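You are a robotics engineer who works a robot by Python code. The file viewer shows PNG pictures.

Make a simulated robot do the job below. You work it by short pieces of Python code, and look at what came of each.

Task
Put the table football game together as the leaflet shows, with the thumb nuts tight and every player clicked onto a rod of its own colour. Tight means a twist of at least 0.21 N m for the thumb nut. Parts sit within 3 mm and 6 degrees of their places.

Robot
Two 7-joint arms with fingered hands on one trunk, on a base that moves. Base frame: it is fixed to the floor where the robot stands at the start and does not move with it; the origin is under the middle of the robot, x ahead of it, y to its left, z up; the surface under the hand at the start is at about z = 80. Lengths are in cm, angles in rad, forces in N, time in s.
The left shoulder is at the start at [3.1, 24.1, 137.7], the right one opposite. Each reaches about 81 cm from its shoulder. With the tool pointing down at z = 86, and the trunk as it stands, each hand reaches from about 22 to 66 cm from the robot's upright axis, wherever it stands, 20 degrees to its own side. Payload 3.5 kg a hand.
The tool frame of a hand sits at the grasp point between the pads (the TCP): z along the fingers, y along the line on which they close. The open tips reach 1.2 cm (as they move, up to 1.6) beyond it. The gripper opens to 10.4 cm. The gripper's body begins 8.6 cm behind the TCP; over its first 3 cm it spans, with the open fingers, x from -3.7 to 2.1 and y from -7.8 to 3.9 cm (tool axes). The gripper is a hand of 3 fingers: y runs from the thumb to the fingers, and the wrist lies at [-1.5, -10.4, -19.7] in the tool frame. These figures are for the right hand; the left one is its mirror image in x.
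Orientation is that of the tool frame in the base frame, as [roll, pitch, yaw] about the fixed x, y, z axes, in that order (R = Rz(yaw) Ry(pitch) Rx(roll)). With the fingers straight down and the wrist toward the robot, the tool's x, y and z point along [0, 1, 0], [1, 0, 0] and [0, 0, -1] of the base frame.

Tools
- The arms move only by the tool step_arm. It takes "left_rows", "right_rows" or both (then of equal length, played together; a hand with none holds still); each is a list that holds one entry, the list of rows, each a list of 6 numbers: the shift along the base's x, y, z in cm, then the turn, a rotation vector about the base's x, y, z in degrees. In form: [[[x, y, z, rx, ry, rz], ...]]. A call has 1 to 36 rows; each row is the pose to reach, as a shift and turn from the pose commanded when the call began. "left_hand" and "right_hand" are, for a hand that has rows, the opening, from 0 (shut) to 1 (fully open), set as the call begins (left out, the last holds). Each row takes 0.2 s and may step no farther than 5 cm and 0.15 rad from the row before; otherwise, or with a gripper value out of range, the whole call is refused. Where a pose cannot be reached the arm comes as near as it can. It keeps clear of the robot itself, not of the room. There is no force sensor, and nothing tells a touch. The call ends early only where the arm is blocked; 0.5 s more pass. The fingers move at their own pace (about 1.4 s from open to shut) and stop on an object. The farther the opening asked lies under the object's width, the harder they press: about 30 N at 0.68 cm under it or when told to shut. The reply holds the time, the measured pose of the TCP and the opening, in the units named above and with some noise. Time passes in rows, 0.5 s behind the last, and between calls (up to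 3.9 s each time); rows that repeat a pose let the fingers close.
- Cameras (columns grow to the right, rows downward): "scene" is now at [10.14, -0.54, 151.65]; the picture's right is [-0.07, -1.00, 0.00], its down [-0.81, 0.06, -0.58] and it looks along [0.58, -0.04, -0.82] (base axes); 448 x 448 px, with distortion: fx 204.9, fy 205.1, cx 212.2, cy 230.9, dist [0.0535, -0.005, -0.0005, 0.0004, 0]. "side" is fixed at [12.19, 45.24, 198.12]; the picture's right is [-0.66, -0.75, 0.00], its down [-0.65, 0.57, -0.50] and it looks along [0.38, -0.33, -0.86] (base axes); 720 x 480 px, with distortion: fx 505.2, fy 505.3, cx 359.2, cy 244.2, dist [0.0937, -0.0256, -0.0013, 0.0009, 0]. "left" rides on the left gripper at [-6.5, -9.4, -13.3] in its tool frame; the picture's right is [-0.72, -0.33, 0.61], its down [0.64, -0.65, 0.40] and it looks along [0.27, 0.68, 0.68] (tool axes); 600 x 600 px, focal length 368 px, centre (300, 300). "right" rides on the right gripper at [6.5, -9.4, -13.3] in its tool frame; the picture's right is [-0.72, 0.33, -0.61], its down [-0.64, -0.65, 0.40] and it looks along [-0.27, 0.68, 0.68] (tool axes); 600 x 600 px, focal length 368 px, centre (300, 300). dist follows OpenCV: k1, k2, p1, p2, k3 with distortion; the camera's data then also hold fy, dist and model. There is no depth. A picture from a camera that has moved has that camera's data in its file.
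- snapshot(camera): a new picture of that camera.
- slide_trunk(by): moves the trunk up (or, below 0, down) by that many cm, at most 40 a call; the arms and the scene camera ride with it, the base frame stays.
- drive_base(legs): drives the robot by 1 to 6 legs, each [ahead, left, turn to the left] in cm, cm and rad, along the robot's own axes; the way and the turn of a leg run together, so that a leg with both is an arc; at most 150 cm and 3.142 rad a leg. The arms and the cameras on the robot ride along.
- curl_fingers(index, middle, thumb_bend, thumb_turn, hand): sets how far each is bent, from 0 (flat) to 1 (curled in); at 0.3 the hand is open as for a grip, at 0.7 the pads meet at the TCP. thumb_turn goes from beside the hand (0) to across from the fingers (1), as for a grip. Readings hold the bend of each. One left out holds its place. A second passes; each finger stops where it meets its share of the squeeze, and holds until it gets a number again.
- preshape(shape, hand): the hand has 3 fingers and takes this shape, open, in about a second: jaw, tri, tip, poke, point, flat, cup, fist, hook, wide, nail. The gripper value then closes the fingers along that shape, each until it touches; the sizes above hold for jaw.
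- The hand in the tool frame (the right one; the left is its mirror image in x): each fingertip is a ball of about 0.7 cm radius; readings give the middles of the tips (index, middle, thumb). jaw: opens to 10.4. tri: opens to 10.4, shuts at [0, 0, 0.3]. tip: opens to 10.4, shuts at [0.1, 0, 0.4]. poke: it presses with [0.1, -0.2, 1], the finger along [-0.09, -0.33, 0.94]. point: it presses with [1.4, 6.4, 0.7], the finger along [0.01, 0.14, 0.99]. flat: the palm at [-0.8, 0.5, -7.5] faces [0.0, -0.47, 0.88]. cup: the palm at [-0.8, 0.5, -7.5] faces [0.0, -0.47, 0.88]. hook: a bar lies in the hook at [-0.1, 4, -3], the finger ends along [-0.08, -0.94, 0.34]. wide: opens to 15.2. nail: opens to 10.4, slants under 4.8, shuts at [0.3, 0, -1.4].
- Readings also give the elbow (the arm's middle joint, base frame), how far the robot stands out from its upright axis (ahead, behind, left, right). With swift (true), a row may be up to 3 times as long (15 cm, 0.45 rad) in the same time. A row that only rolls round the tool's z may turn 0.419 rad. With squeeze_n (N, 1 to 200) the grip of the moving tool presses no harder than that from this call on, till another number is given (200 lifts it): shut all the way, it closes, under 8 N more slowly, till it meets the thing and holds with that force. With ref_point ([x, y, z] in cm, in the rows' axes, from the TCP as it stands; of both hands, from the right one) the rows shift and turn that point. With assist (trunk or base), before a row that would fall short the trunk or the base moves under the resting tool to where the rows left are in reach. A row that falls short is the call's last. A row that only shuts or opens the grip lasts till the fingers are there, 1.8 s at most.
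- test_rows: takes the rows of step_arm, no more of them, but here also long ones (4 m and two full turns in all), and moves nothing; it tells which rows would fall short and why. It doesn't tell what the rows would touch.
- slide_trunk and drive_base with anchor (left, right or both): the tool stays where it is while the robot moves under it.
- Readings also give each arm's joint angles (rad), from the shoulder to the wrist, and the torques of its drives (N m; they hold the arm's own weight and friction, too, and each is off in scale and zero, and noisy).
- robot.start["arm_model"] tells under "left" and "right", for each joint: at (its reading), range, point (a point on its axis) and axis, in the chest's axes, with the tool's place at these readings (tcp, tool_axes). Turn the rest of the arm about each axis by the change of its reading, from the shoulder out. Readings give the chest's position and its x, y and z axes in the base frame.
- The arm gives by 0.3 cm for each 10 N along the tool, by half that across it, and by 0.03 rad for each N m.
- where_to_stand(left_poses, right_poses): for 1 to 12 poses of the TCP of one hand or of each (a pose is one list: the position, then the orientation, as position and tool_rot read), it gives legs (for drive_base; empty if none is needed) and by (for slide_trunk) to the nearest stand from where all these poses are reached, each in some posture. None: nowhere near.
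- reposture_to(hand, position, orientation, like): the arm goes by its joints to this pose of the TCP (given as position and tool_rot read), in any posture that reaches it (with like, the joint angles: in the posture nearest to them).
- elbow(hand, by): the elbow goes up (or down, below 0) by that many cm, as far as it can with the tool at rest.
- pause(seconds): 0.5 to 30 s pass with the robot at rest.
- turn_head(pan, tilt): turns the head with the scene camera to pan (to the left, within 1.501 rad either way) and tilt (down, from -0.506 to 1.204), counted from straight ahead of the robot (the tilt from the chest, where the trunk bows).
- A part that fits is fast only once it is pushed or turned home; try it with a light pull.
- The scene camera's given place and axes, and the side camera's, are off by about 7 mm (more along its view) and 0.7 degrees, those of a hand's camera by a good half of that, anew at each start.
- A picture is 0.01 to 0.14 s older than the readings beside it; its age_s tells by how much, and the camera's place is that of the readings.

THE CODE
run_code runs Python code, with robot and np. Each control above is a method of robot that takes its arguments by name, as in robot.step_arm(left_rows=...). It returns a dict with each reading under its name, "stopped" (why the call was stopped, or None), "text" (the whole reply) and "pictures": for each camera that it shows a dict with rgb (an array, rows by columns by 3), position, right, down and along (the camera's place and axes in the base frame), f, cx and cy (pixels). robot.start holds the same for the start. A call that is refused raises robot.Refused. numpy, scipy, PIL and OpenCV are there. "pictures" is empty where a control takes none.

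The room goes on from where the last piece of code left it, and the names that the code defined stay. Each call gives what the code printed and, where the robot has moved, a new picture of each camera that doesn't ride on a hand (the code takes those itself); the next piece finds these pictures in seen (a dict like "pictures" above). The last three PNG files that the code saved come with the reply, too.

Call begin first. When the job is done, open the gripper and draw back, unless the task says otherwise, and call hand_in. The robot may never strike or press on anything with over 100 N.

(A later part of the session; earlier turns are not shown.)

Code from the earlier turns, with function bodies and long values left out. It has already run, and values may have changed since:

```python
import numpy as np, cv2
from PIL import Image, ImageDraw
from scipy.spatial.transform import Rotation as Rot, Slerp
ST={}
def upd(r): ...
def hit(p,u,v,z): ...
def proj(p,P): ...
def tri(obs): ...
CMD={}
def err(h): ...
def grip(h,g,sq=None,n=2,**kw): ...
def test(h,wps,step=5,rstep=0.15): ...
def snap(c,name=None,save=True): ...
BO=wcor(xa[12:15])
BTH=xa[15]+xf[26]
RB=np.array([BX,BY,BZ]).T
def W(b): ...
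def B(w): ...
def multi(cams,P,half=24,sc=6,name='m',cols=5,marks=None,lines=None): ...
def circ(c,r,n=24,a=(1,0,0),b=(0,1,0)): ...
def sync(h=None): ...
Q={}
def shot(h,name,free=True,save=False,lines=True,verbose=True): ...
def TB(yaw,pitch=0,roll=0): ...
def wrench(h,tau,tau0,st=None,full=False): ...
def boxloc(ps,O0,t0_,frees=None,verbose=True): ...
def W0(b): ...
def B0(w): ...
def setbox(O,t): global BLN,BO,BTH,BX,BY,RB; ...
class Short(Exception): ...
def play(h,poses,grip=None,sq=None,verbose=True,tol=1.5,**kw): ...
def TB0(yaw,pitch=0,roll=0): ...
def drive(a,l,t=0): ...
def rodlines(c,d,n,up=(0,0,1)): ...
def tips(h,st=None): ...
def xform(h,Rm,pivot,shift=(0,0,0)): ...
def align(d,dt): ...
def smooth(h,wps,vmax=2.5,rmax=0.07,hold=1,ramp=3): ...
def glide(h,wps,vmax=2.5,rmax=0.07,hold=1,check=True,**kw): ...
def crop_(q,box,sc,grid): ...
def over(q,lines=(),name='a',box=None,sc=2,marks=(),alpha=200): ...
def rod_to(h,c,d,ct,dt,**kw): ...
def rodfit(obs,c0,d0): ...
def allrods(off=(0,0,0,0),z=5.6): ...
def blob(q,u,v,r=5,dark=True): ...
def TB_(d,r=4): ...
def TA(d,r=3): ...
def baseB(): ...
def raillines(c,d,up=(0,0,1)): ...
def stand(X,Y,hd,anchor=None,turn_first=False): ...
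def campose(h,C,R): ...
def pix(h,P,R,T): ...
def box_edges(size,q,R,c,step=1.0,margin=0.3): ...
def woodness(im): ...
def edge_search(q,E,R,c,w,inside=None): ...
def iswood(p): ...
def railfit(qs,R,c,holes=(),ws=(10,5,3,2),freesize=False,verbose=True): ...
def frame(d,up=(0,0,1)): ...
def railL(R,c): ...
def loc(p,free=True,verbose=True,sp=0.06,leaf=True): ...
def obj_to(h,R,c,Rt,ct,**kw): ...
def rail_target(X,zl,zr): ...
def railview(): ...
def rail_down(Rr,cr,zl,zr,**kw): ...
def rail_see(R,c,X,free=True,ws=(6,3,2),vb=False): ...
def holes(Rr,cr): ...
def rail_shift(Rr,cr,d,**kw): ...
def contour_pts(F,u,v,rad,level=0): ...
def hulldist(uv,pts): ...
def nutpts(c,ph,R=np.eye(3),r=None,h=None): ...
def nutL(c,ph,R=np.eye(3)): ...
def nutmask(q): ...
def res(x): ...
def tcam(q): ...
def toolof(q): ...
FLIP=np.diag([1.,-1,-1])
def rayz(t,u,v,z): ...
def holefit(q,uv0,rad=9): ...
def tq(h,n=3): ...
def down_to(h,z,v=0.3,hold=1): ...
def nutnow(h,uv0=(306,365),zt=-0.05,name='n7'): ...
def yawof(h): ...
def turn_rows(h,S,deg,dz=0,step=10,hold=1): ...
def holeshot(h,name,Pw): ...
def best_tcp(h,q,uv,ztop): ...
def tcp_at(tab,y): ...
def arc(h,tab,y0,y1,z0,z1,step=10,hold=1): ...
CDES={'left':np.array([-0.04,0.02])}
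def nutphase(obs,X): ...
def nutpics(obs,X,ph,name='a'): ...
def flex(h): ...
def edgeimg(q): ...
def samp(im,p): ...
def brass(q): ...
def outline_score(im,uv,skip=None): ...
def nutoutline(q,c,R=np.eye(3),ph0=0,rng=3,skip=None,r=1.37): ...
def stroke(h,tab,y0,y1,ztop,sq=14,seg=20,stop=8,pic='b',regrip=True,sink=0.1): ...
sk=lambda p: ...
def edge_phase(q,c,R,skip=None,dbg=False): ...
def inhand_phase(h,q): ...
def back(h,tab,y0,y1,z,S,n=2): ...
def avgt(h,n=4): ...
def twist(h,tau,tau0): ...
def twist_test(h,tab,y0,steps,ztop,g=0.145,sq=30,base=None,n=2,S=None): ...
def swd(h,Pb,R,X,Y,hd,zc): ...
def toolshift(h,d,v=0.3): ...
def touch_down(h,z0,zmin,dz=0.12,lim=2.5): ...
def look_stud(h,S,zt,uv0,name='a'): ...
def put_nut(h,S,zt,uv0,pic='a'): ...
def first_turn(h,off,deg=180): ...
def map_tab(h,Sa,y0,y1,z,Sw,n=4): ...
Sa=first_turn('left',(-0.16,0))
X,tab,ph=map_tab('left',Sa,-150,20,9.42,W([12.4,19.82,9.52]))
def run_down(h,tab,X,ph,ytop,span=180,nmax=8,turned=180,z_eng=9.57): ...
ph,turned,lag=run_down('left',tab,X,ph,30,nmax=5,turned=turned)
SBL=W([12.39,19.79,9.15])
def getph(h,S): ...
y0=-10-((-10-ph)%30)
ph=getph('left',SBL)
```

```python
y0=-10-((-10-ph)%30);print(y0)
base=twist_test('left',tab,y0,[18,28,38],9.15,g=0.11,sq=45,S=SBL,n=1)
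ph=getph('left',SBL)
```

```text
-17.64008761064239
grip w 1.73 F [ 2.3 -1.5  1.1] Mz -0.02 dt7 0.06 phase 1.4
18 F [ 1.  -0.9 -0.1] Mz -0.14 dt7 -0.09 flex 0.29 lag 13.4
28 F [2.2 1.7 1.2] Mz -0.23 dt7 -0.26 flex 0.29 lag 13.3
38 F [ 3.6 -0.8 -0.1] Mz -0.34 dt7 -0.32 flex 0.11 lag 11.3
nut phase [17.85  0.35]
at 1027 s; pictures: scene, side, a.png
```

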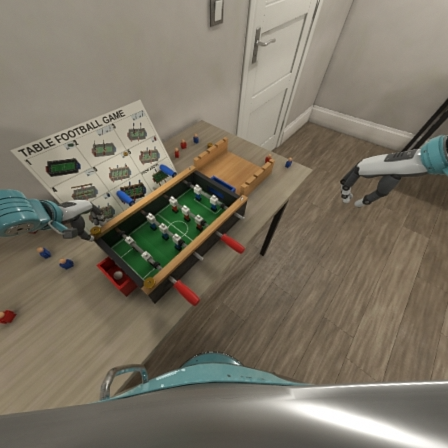

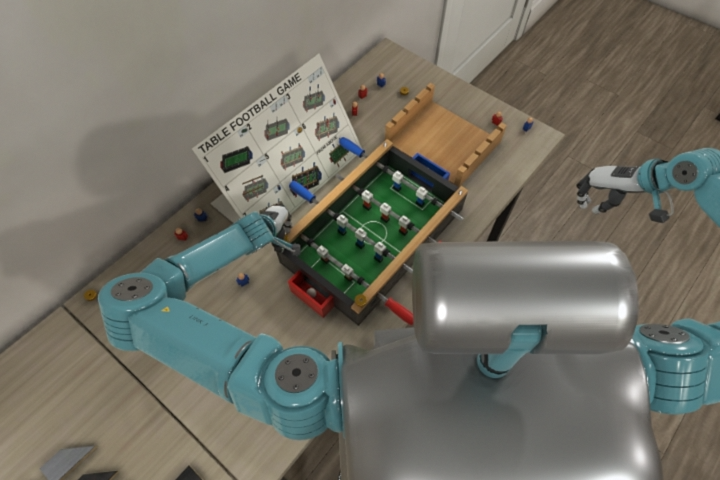

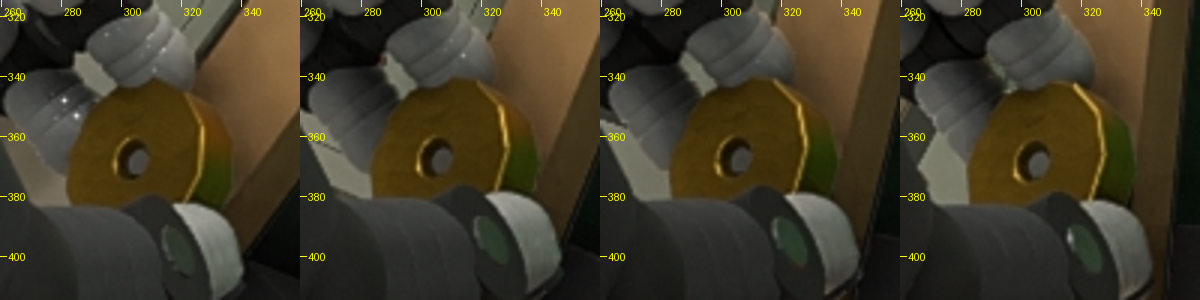

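```python
y0=-10-((-10-ph)%30);print(y0)
base=twist_test('left',tab,y0,[18,27,35],9.15,g=0.11,sq=45,S=SBL,n=1)
ph=getph('left',SBL)
```

```text
-12.145800290176538
grip w 1.72 F [ 0.8 -1.5  1.5] Mz 0.08 dt7 0.13 phase 1.4
18 F [-2.  -3.   0.6] Mz -0.24 dt7 -0.05 flex 0.46 lag 15.8
27 F [-3.3 -3.   1.7] Mz -0.28 dt7 -0.06 flex 0.45 lag 24.9
35 F [-1.2 -4.5  0.6] Mz -0.38 dt7 -0.13 flex 0.29 lag 31.6
nut phase [15.43  0.4 ]
at 1052 s; pictures: scene, side, a.png
```

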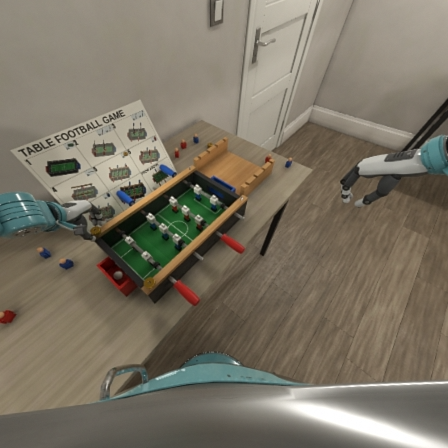

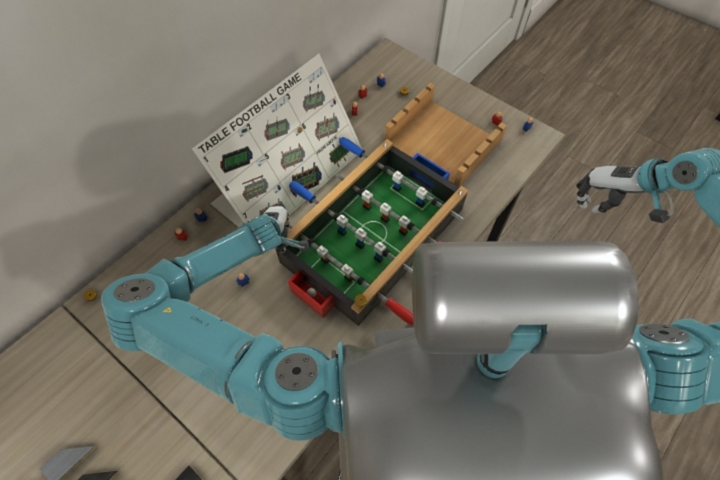

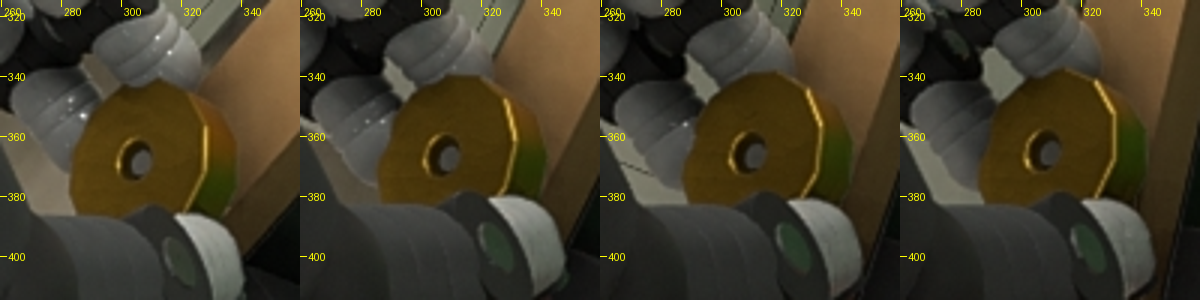

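```python
down_to('left',15,1.5)
glide('left',[(W([10,38,26]),TB(-30))],vmax=3.5,rmax=0.12)
r=upd(robot.preshape(shape='tip',hand='left'));grip('left',0.36,sq=10,n=4)
stand(-45.3,42,-55)
def trunk(by_):
    r=upd(robot.slide_trunk(by=by_));sync();print('chest',ST['chest position'],r['stopped'],'L',B(ST['left_position']).round(1),'R',B(ST['right_position']).round(1))
trunk(-10)
def TR(yaw,roll=0,pitch=0):
    """roll>0: the hand's top leans to the tool's -x; pitch>0: it leans to the tool's -y"""
    R=TB(yaw);return R@Rot.from_rotvec([0,np.radians(roll),0]).as_matrix()@Rot.from_rotvec([-np.radians(pitch),0,0]).as_matrix()
print(RB.T@TR(0,25)@[0,0,-1],RB.T@TR(0,0,25)@[0,0,-1])
print(test('left',[(W([30,52,12]),TR(-45,25)),(W([42.1,58.1,4]),TR(-45,25)),(W([42.1,58.1,-0.7]),TR(-45,25))]))
```

```text
left B [ 9.99 37.92 25.89] err [-0.01 -0.08 -0.11] [-0.2 -0.   0.1] w 4.0 q [ 1.62  1.8  -1.58  2.38  1.03 -1.14  0.98] t 1055.9
left B [10.01 37.88 25.89] err [ 0.01 -0.12 -0.11] [-0.2  0.1  0.1] w 3.55 q [ 1.62  1.8  -1.58  2.38  1.03 -1.14  0.98] t 1059.0
base [-44.8  42.5 -55.1] None 1061.1 [] L [10.1 37.  25.8] R [-49.4 -16.7  21.8]
chest [14.55, 28.64, 118.26] None L [10.1 37.  16. ] R [-49.5 -16.7  11.9]
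[ 0.    -0.423  0.906] [-0.423 -0.     0.906]
every row is in reach
left fingertips at the last pose, as now bent (base frame): [[97.5, 58.7, 80.6], [94.4, 59.5, 85.7], [93.4, 61.9, 80.8]]
at 1063 s; pictures: scene, side
```

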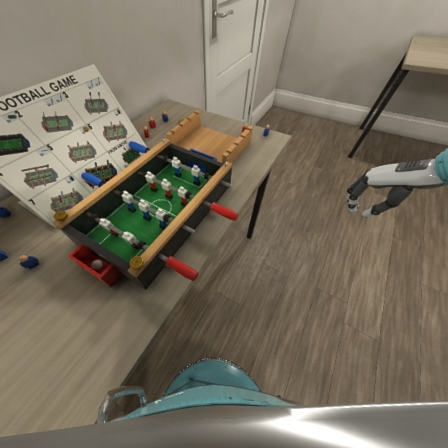

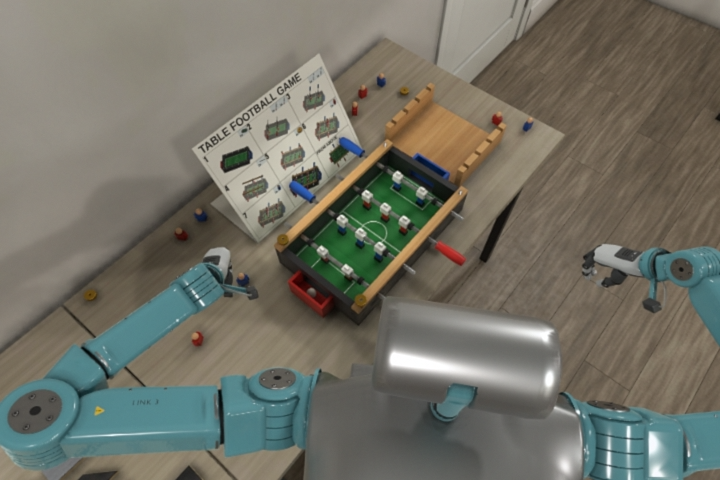

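```python
glide('left',[(W([28,52,12]),TR(-45,25))],vmax=3,rmax=0.1,hold=2);qa=shot('left','p0',verbose=False)
glide('left',[(W([39,57,5]),TR(-45,25))],vmax=2,rmax=0.1,hold=2);qb=shot('left','p1',verbose=False)
print(B(ST['left_elbow']),ST['left_fingertips'])
N3=np.array([42.09,58.14,-0.38])
o=[(q,*holefit(q,proj(q,W(N3))[0],8)[0]) for q in (qa,qb)]
X,e=tri(o);print(B(X),e,[B(hit(*oo,BO[2]-0.38)).round(2) for oo in o],edge_phase(qb,hit(*o[1],BO[2]-0.38),RB))
I=Image.new('RGB',(1600,800));I.paste(Image.fromarray(qa['rgb']).resize((800,800)),(0,0));I.paste(Image.fromarray(qb['rgb']).resize((800,800)),(800,0));I.save('a.png')
multi([('p0',qa),('p1',qb)],W(N3),half=45,sc=6,name='b')
```

```text
left B [28.15 52.26 11.86] err [ 0.15  0.26 -0.14] [ 0.   0.1 -0.3] w 3.55 q [ 0.79  2.02 -1.21  1.92  0.85 -0.5   0.66] t 1065.4
left B [38.78 57.04  5.12] err [-0.22  0.04  0.12] [ 0.   0.1 -0.3] w 3.55 q [ 0.53  1.7  -1.06  1.24  1.57 -0.26 -0.17] t 1067.7
[ 3.815 67.057 38.234] [[-0.13, 2.7, 0.38], [0.91, -0.41, -4.66], [-0.02, -2.59, 0.38]]
[40.828 57.826  0.781] [array([1.7, 1.1]), array([-2.7, -1.7])] [array([42.7 , 58.18, -0.38]), array([42.02, 58.09, -0.38])] (np.float64(10.860168738388701), np.float64(0.2984756563137301))
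at 1068 s; pictures: scene, side, a.png, b.png
```

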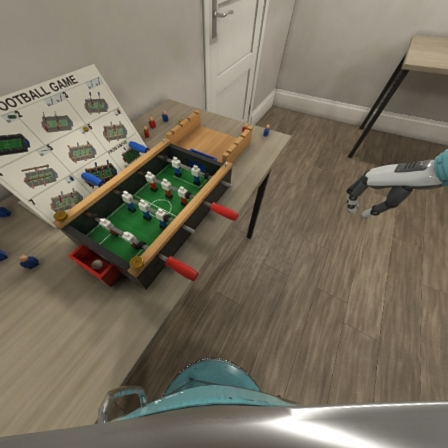

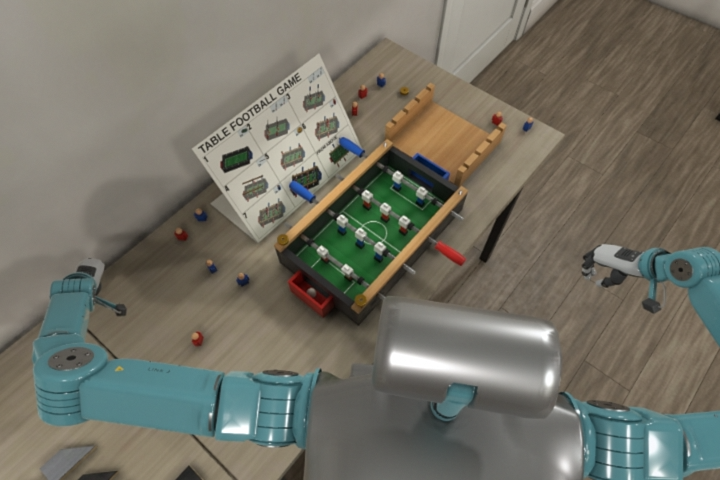

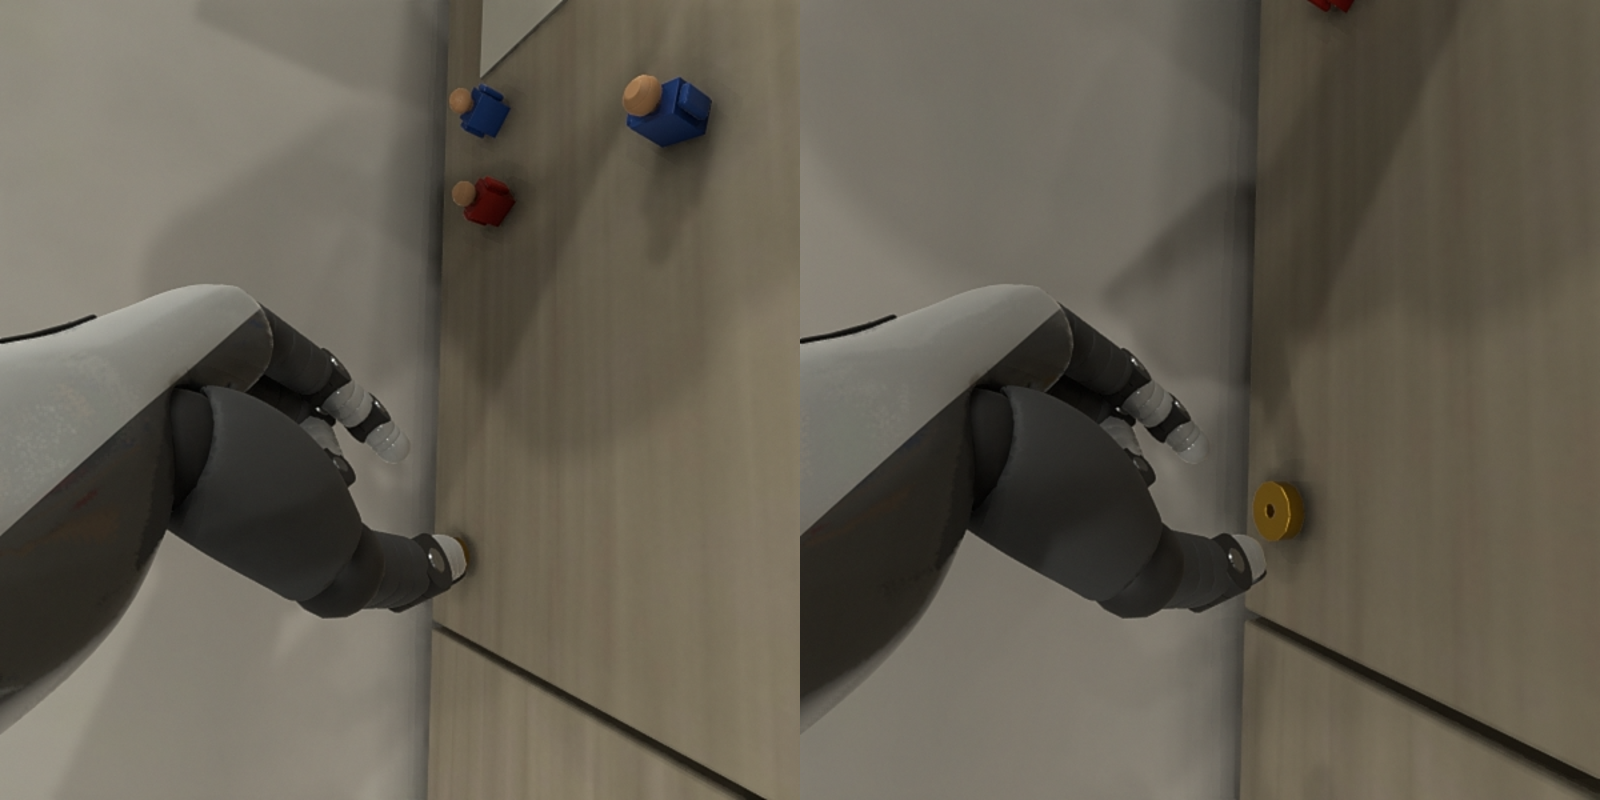

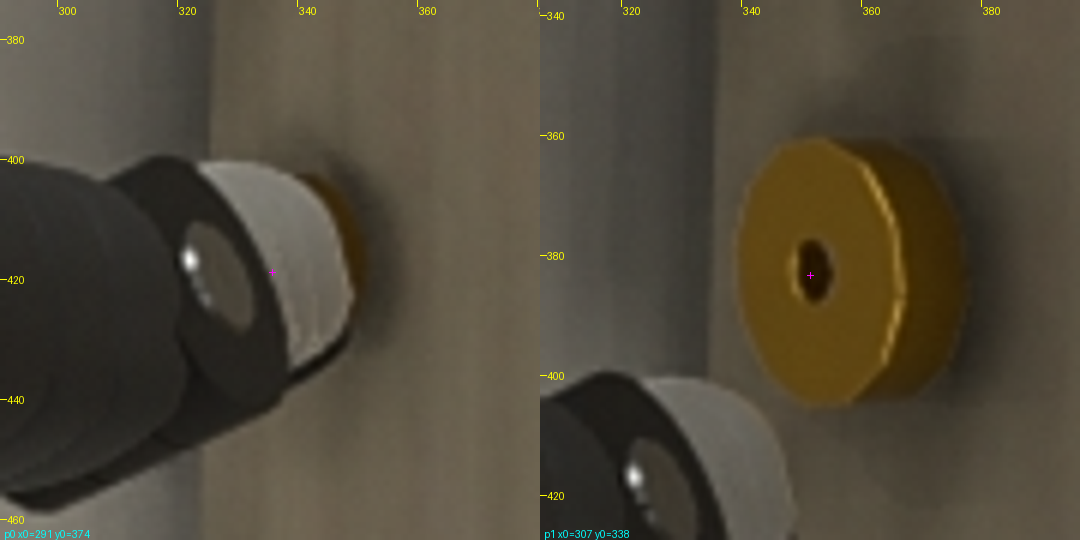

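```python
N3=np.array([42.03,58.1,-0.38]);R3=TR(-49,25)
def tcp_for(Pb,R,off=(-0.05,0.05,0.38)): return W(Pb)-R@np.array(off)
glide('left',[(tcp_for([41.3,57.6,2.2],R3),R3)],vmax=1.2,hold=2)
qc=shot('left','p2',verbose=False);uv,_=holefit(qc,proj(qc,W(N3))[0],8);c=B(hit(qc,*uv,BO[2]-0.38));print(c,edge_phase(qc,W(c),RB))
N3[:2]=c[:2];t0=avgt('left',2)[0]
glide('left',[(tcp_for([N3[0],N3[1],0.6],R3),R3)],vmax=0.8,hold=1);print((wrench('left',ST['left_joint torques'],t0)@RB).round(1))
glide('left',[(tcp_for([N3[0],N3[1],-0.85],R3),R3)],vmax=0.5,hold=2);print((wrench('left',ST['left_joint torques'],t0)@RB).round(1))
q=shot('left','p3',verbose=False);uv,_=holefit(q,proj(q,W(N3))[0],8);c=B(hit(q,*uv,BO[2]-0.38));tp=tips('left');print(c,B(tp[0]),B(tp[2]),B((tp[0]+tp[2])/2))
over(q,[circ(t,0.7,16,q['right'],q['down']) for t in tp[[0,2]]],'a',box=(230,280,390,440),sc=6,alpha=80)
```

```text
left B [41.2  57.43  2.49] err [ 0.02 -0.13 -0.07] [0.1 0.  0.3] w 3.55 q [ 0.6   1.56 -1.08  0.99  2.04 -0.29 -0.79] t 1069.2
[41.941 58.063 -0.38 ] (np.float64(10.834981785951783), np.float64(0.3249837546953277))
left B [41.83 57.92  1.02] err [ 0.01 -0.11  0.06] [0.1 0.  0.2] w 3.55 q [ 0.59  1.48 -1.04  0.88  2.15 -0.31 -0.96] t 1071.5
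[-0.1  0.1  0.3]
left B [41.93 58.   -0.53] err [ 0.11 -0.02 -0.04] [ 0.2 -0.1  0.3] w 3.55 q [ 0.56  1.44 -1.02  0.82  2.2  -0.31 -1.03] t 1073.0
[-1.6  0.7  0.4]
[42.031 58.019 -0.38 ] [43.748 56.004 -0.929] [40.334 60.045 -0.874] [42.041 58.024 -0.902]
at 1073 s; pictures: scene, side, a.png
```

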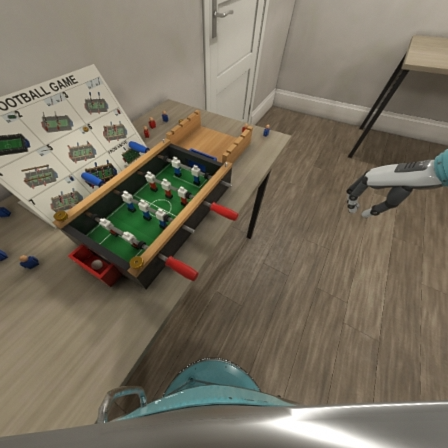

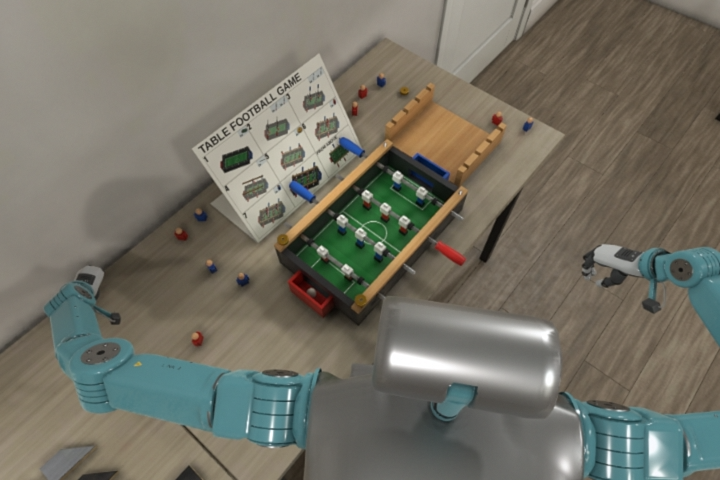

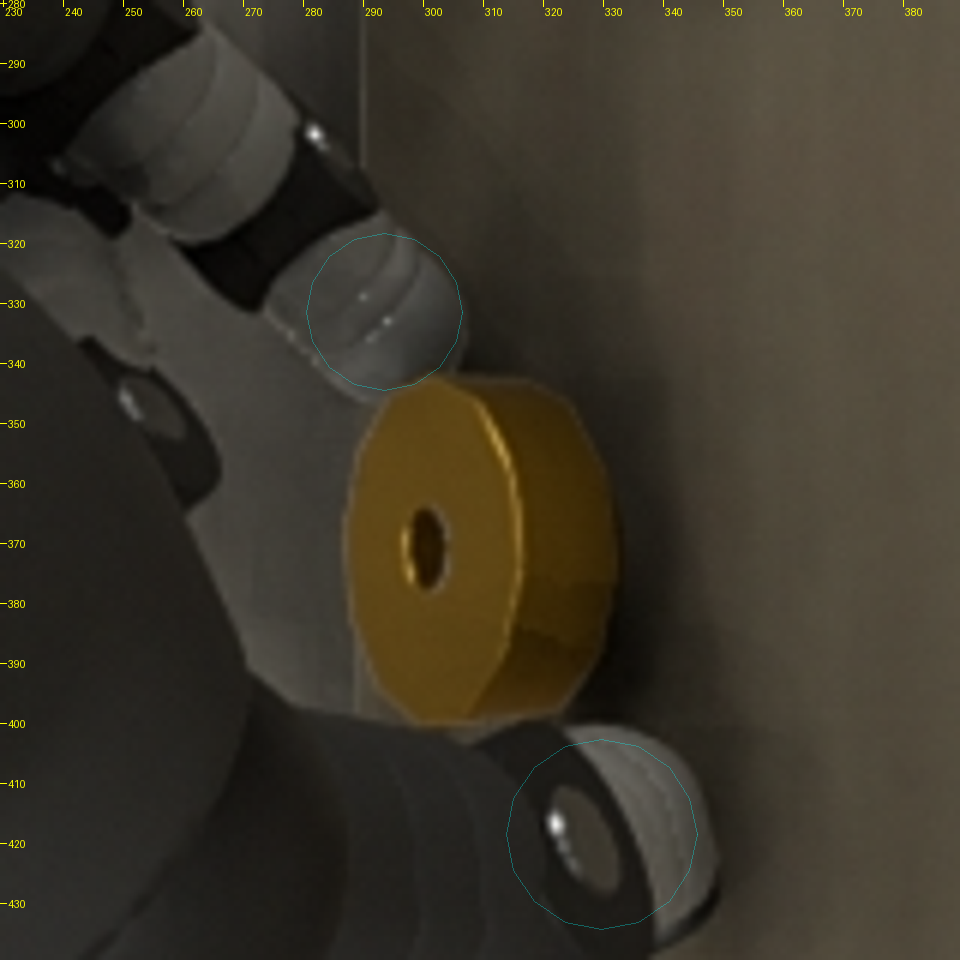

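```python
grip('left',0.19,sq=8,n=6)
q=shot('left','p4',verbose=False);print(ST['left_fingertips'])
P,R=CMD['left'];play('left',smooth('left',[(P+[0,0,0.6],R)],0.3,0.07,1))
q1=shot('left','p5',verbose=False)
I=Image.new('RGB',(1200,600));I.paste(over(q,[],None,box=(250,310,370,430),sc=5),(0,0));I.paste(over(q1,[],None,box=(250,310,370,430),sc=5),(600,0));I.save('a.png')
```

```text
left B [41.94 58.   -0.53] err [ 0.11 -0.02 -0.02] [ 0.2 -0.1  0.3] w 2.62 q [ 0.56  1.44 -1.02  0.82  2.2  -0.31 -1.03] t 1075.0
[[0.05, 1.8, 0.45], [0.95, -0.43, -5.5], [0.03, -2.05, 0.4]]
left B [42.   57.97  0.11] err [ 0.15 -0.04  0.04] [ 0.2 -0.1  0.2] w 2.62 q [ 0.57  1.46 -1.03  0.84  2.18 -0.31 -0.99] t 1076.2
at 1076 s; pictures: scene, side, a.png
```

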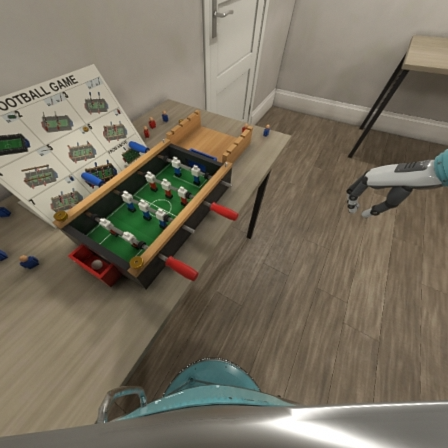

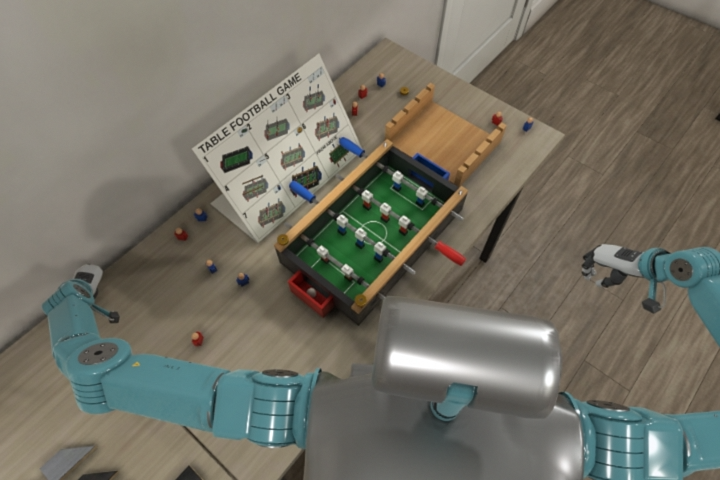

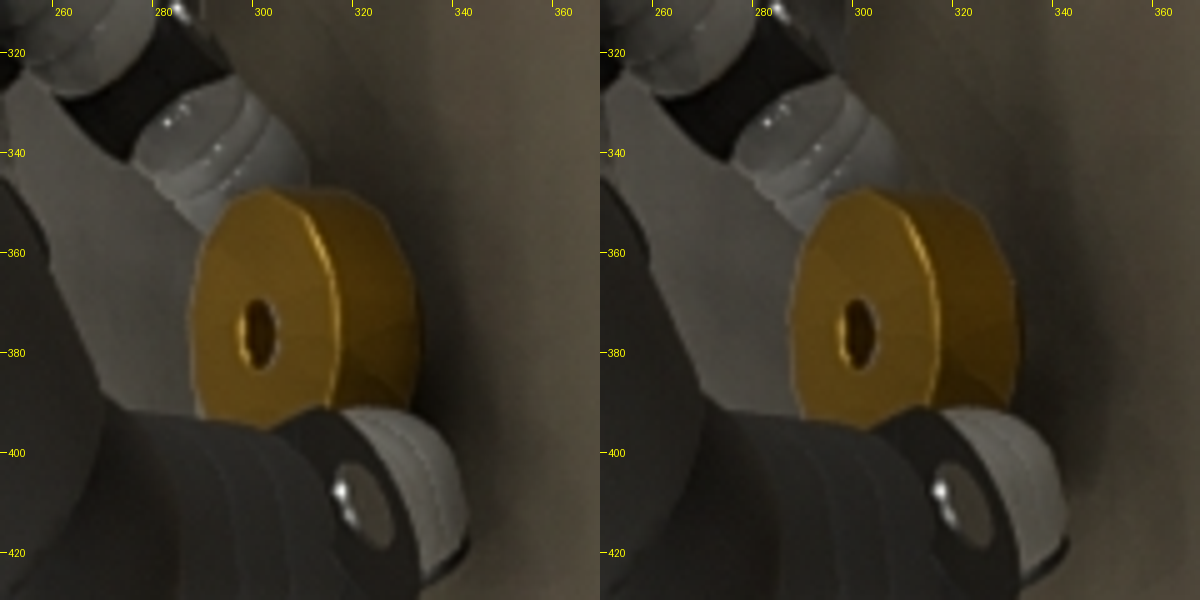

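```python
glide('left',[(tcp_for([38,55.5,0.3],R3),R3),(tcp_for([30.5,50,0.3],R3),R3)],vmax=1.5,hold=1)
glide('left',[(tcp_for([30.5,50,-0.92],R3),R3)],vmax=0.35,hold=2)
grip('left',0.37,n=4)
q0=shot('left','p4',verbose=False)
P,R=CMD['left'];play('left',smooth('left',[(P+[0,0,5],R)],1.2,0.07,0))
glide('left',[(W([30.5,50,6]),TB(-19))],vmax=2,rmax=0.1,hold=1)
r=upd(robot.preshape(shape='tri',hand='left'));grip('left',0.37,sq=10,n=4)
qa=shot('left','p0',verbose=False);N=np.array([30.5,50,-0.38]);uv,_=holefit(qa,proj(qa,W(N))[0],10);N=B(hit(qa,*uv,BO[2]-0.38));print(N,edge_phase(qa,W(N),RB))
over(qa,nutL(W(N),BTH+np.radians(11)),'a',box=(250,300,450,460),sc=5,alpha=100)
```

```text
left B [30.43 50.03  0.76] err [0.04 0.07 0.1 ] [-0.1  0.2  0.1] w 2.62 q [ 0.73  1.72 -1.32  1.66  0.45 -0.4   0.94] t 1080.1
left B [30.4  49.87 -0.46] err [ 0.02 -0.1   0.1 ] [0.  0.3 0.3] w 2.62 q [ 0.73  1.69 -1.35  1.64  0.4  -0.39  0.98] t 1081.8
left B [30.39 49.88 -0.44] err [ 0.01 -0.09  0.12] [0.  0.3 0.3] w 3.82 q [ 0.73  1.69 -1.35  1.64  0.4  -0.39  0.98] t 1083.6
left B [30.38 49.94  4.48] err [ 0.   -0.02  0.02] [-0.2  0.2  0.1] w 3.82 q [ 0.76  1.8  -1.27  1.73  0.65 -0.42  0.75] t 1085.4
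left B [30.56 50.13  6.03] err [0.06 0.13 0.03] [-0.1  0.1  0. ] w 3.82 q [ 0.75  1.82 -1.21  1.63  1.19 -0.45  0.88] t 1087.4
left B [30.55 50.13  6.03] err [0.05 0.13 0.03] [-0.1  0.1  0. ] w 3.89 q [ 0.75  1.82 -1.21  1.63  1.19 -0.45  0.88] t 1090.3
[30.475 50.23  -0.38 ] (np.float64(8.224699958390397), np.float64(0.44749873792236405))
at 1090 s; pictures: scene, side, a.png
```

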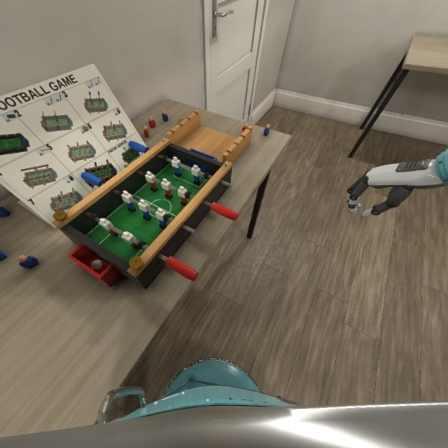

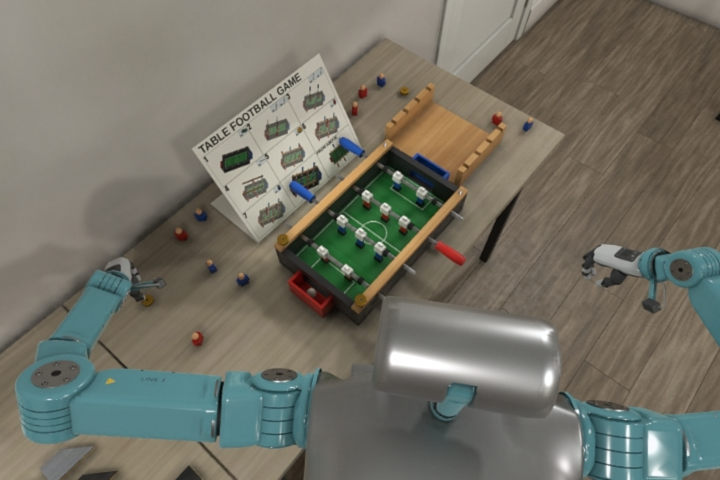

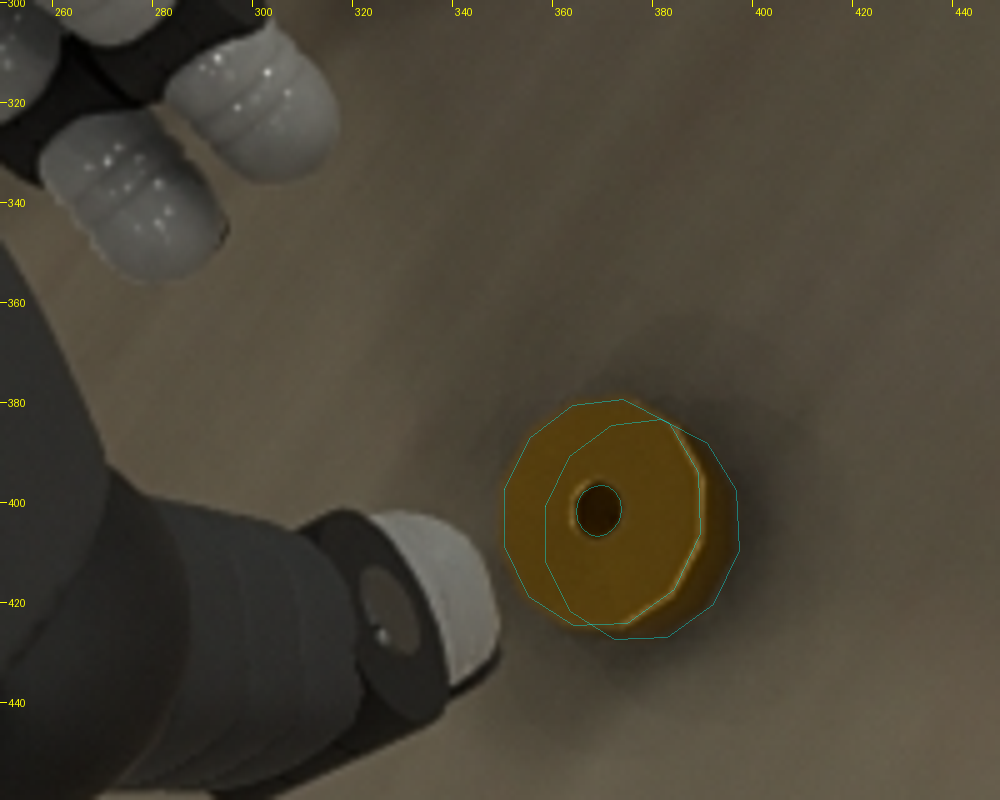

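```python
def pick_nut(h,N,yw,pic='a'):
    uv0=(306,366) if h=='left' else (294,366)
    glide(h,[(W([N[0],N[1],1.5]),TB(yw))],vmax=1.5,rmax=0.1,hold=2)
    q=shot(h,'p2',verbose=False);uv,_=holefit(q,proj(q,W(N))[0]);N=B(hit(q,*uv,BO[2]-0.38));print('nut',N.round(2),np.round(edge_phase(q,W(N),RB),1))
    glide(h,[(W([N[0],N[1],-0.47]),TB(yw))],vmax=0.6,hold=2)
    for it in range(2):
        q=snap(h,save=False);uv,_=holefit(q,uv0);c=rayz(tcam(q),*uv,-0.03);d=np.r_[c[:2]-CDES[h],0];print('off',d.round(2))
        if np.linalg.norm(d)<0.1: break
        toolshift(h,d*0.9)
    grip(h,0.0,sq=10,n=6);zs=[B(ST[h+'_position'])[2]]
    q=snap(h,save=False);uv1,_=holefit(q,uv0);zt=float(np.mean(zs)*0.5-0.47*0.5+0.40)
    down_to(h,2,0.8)
    q=snap(h,save=False);uv,_=holefit(q,uv0);c=rayz(tcam(q),*uv,zt);print(uv1.round(1),uv.round(1),c.round(2),np.round(inhand_phase(h,q),1))
    over(tcam(q),nutL(c,0,FLIP),pic,box=(uv0[0]-48,315,uv0[0]+52,415),sc=7,alpha=100)
    return zt,uv
zt,uv0=pick_nut('left',N,-21.8)
```

```text
left B [30.45 50.32  1.36] err [-0.02  0.09 -0.14] [-0.  -0.   0.4] w 3.89 q [ 0.72  1.74 -1.28  1.55  1.11 -0.33  0.92] t 1092.0
nut [30.48 50.25 -0.38] [7.9 0.4]
left B [30.51 50.23 -0.49] err [ 0.03 -0.02 -0.02] [-0.  -0.   0.4] w 3.89 q [ 0.71  1.7  -1.31  1.51  1.04 -0.3   0.98] t 1093.7
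off [ 0.08 -0.11  0.  ]
off [ 0.03 -0.05  0.  ]
left B [30.42 50.36 -0.53] err [ 0.    0.   -0.06] [-0.  -0.   0.4] w 1.92 q [ 0.71  1.7  -1.31  1.51  1.04 -0.3   0.98] t 1096.9
[307.1 370. ] [307.6 369.2] [-0.11 -0.18 -0.1 ] [-2.9  0.4]
at 1099 s; pictures: scene, side, a.png
```

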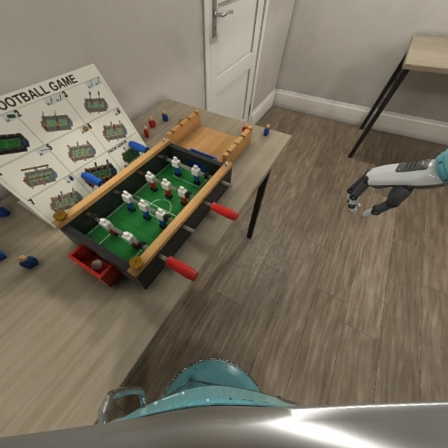

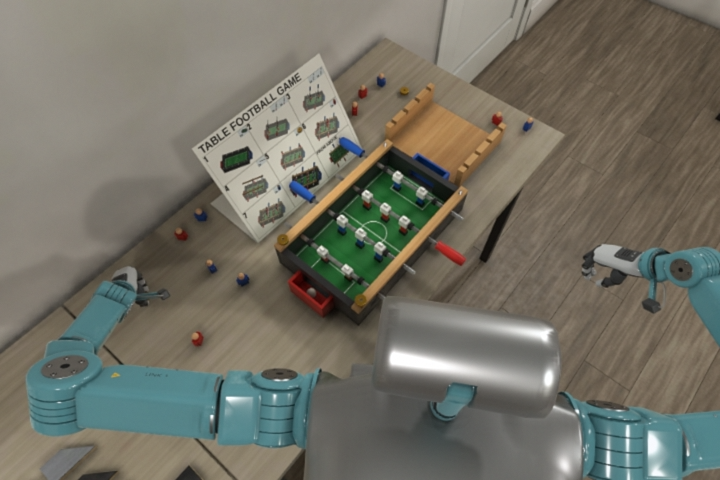

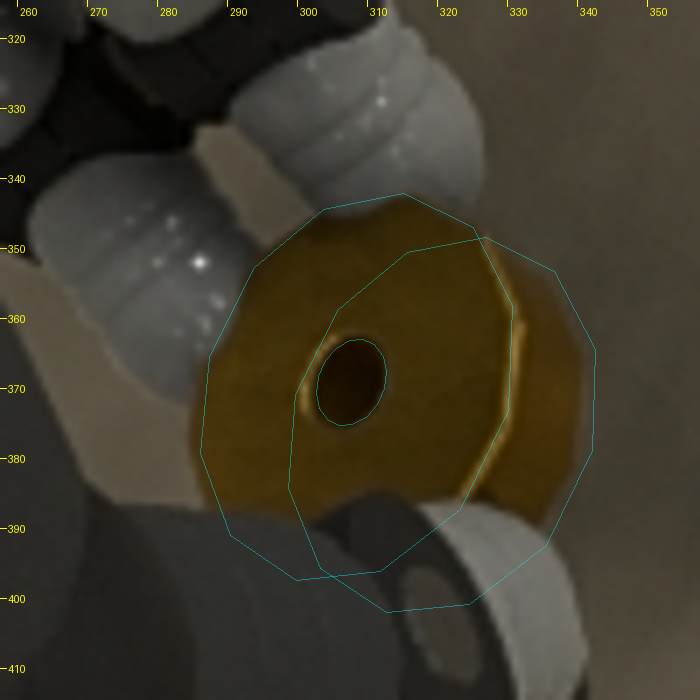

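```python
zt=-0.02
down_to('left',10,2)
glide('left',[(W([5,38,12]),TB(0))],vmax=3.5,rmax=0.1)
trunk(10)
stand(-45.5,-6,-45)
for y0,y1 in ((0,45),(0,-165)):
    P=W([12.38,-19.79,12]);print(test('left',[(P,TB(0))]+[(P,TB(y)) for y in np.linspace(y0,y1,7)[1:]])[:200])
glide('left',[(W([11,-18,16]),TB(20)),(W([12.38,-19.79,12.1]),TB(30))],vmax=3,rmax=0.12,hold=2)
q,uv,c=look_stud('left',(12.38,-19.79),zt,uv0)
```

```text
left hand would fall short: row 5, 6 (row 5: joint 4 at its end (1 is at the shoulder); short by 1.9 cm and 0.017 rad; the last pose is in reach with the trunk moved by 10.0 cm; with assist the robot looks for a place from which the rows are in reach)
left fingertips at the last pose, as now bent (base frame): [[63.1, 34.4, 93.5], [62.7, 36.1, 93.6], [59.5, 34.8, 93.6]]
Traceback (most recent call last):
  File "code161", line 3, in <module>
    glide('left',[(W([5,38,12]),TB(0))],vmax=3.5,rmax=0.1)
    ~~~~~^^^^^^^^^^^^^^^^^^^^^^^^^^^^^^^^^^^^^^^^^^^^^^^^^
  File "code55", line 18, in glide
    if 'every row is in reach' not in t: print(t); raise Short('test')
                                                   ^^^^^^^^^^^^^^^^^^^
Short: test
at 1100 s; pictures: scene, side
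```

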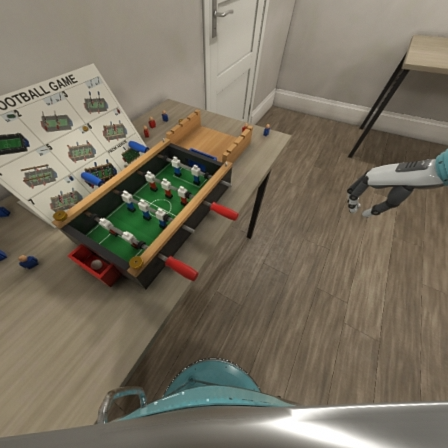

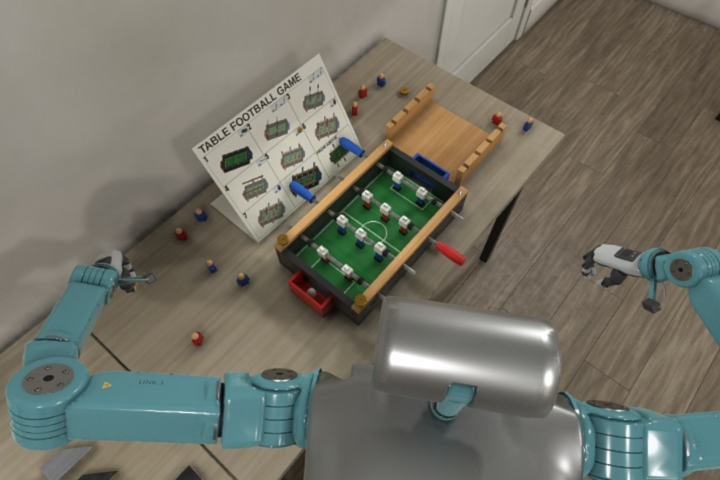

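```python
glide('left',[(W([15,38,14]),TB(-25)),(W([9,28,14]),TB(-25))],vmax=3.5,rmax=0.1)
trunk(10)
stand(-45.5,-6,-45)
for y0,y1 in ((0,45),(0,-165)):
    P=W([12.38,-19.79,12]);print(test('left',[(P,TB(0))]+[(P,TB(y)) for y in np.linspace(y0,y1,7)[1:]])[:200])
glide('left',[(W([11,-18,16]),TB(20)),(W([12.38,-19.79,12.1]),TB(30))],vmax=3,rmax=0.12,hold=2)
q,uv,c=look_stud('left',(12.38,-19.79),zt,uv0)
```

```text
left B [ 8.93 27.94 14.2 ] err [-0.07 -0.06  0.2 ] [-0.3 -0.1 -0. ] w 1.93 q [ 0.9   1.37 -0.78  2.38  0.81 -1.58  1.44] t 1103.8
chest [12.89, 30.38, 128.05] None L [ 8.9 27.9 23.9] R [-49.6 -16.8  21.8]
base [-46.   -5.9 -44.9] None 1109.3 [] L [  9.7 -10.5  24. ] R [-39.9 -64.8  21.8]
every row is in reach
left fingertips at the last pose, as now bent (base frame): [[78.3, -20.3, 93.4], [76.9, -19.4, 93.5], [75.5, -22.6, 93.5]]
every row is in reach
left fingertips at the last pose, as now bent (base frame): [[74.8, -20.8, 93.4], [75.6, -22.4, 93.5], [78.4, -20.3, 93.5]]
left B [ 12.45 -19.7   12.04] err [ 0.07  0.09 -0.06] [ 0.2 -0.  -0.2] w 1.93 q [ 0.88  0.58 -0.89  1.58  0.31 -1.98  1.85] t 1112.5
hole [308.8 369.4] [ 12.53 -19.85  12.02] tool [ 12.62 -19.66  12.  ] stud px 343.1 387.9
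at 1113 s; pictures: scene, side, a.png
```

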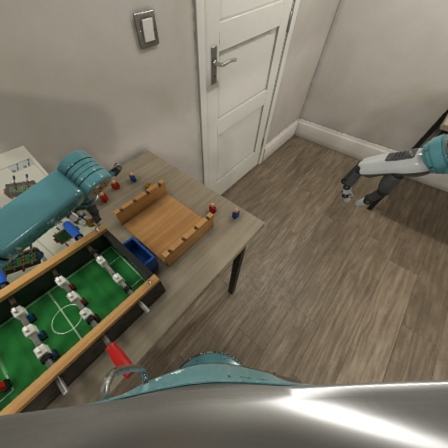

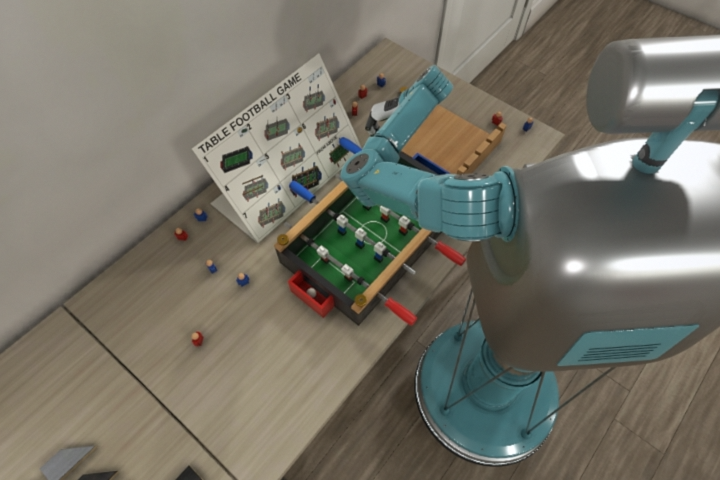

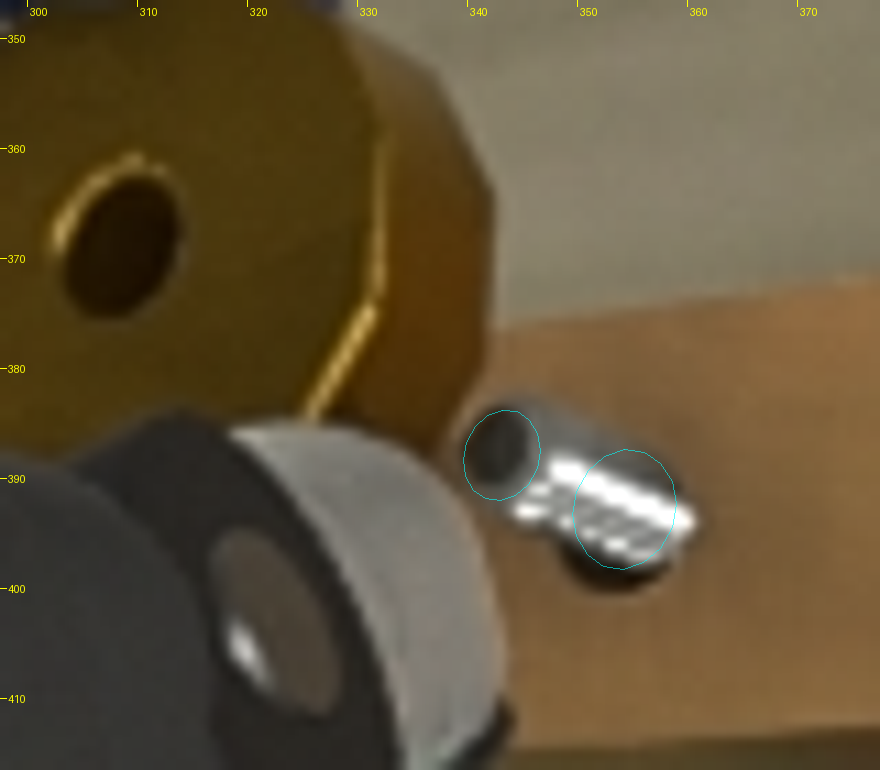

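```python
S=B(hit(q,342.8,387.4,BO[2]+8.87));print(S,B(ST['left_elbow']))
r=upd(robot.elbow(hand='left',by=7));print(B(ST['left_elbow']),ST['left_joint angles'],err('left'))
c=put_nut('left',S,zt,uv0)
```

```text
[ 12.408 -19.771   8.87 ] [-1.161  3.803 28.844]
[ 2.513  4.163 35.764] [1.208, 0.698, -1.41, 1.581, 0.7, -1.824, 2.143] (array([0.007, 0.094, 0.007]), array([ 0.14 , -0.173, -0.046]))
off [-0.16  0.04  0.  ]
off [0.01 0.01 0.  ]
10.4 F [ 0.8  0.1 -1.1] err [0.07 0.05 0.04] hole [308.3 369.4] [ 12.39 -19.8   10.43]
10.25 F [-0.2  0.1 -0.9] err [-0.09 -0.09  0.08] hole [307.8 369.6] [ 12.39 -19.72  10.33]
10.1 F [-1.6  0.4 -0.9] err [-0.04  0.08  0.15] hole [307.9 369.4] [ 12.32 -19.76  10.19]
9.95 F [-1.2  0.4  0.1] err [ 0.05  0.05 -0.02] hole [308.  369.6] [ 12.34 -19.78   9.95]
9.8 F [-1.8  1.4 -1.5] err [0.03 0.03 0.13] hole [308.  369.2] [ 12.33 -19.73   9.89]
9.65 F [-2.9  2.8  1.1] err [ 0.03 -0.11 -0.03] hole [308.9 369.2] [ 12.37 -19.87   9.61]
9.5 F [-1.3  0.9 -3.7] err [ 0.03 -0.11  0.07] hole [308.5 368.8] [ 12.39 -19.84   9.58]
9.38 F [-2.   1.4 -4.5] err [-0.04 -0.11  0.07] hole [308.3 368.1] [ 12.41 -19.81   9.53]
at 1127 s; pictures: scene, side, a.png
```

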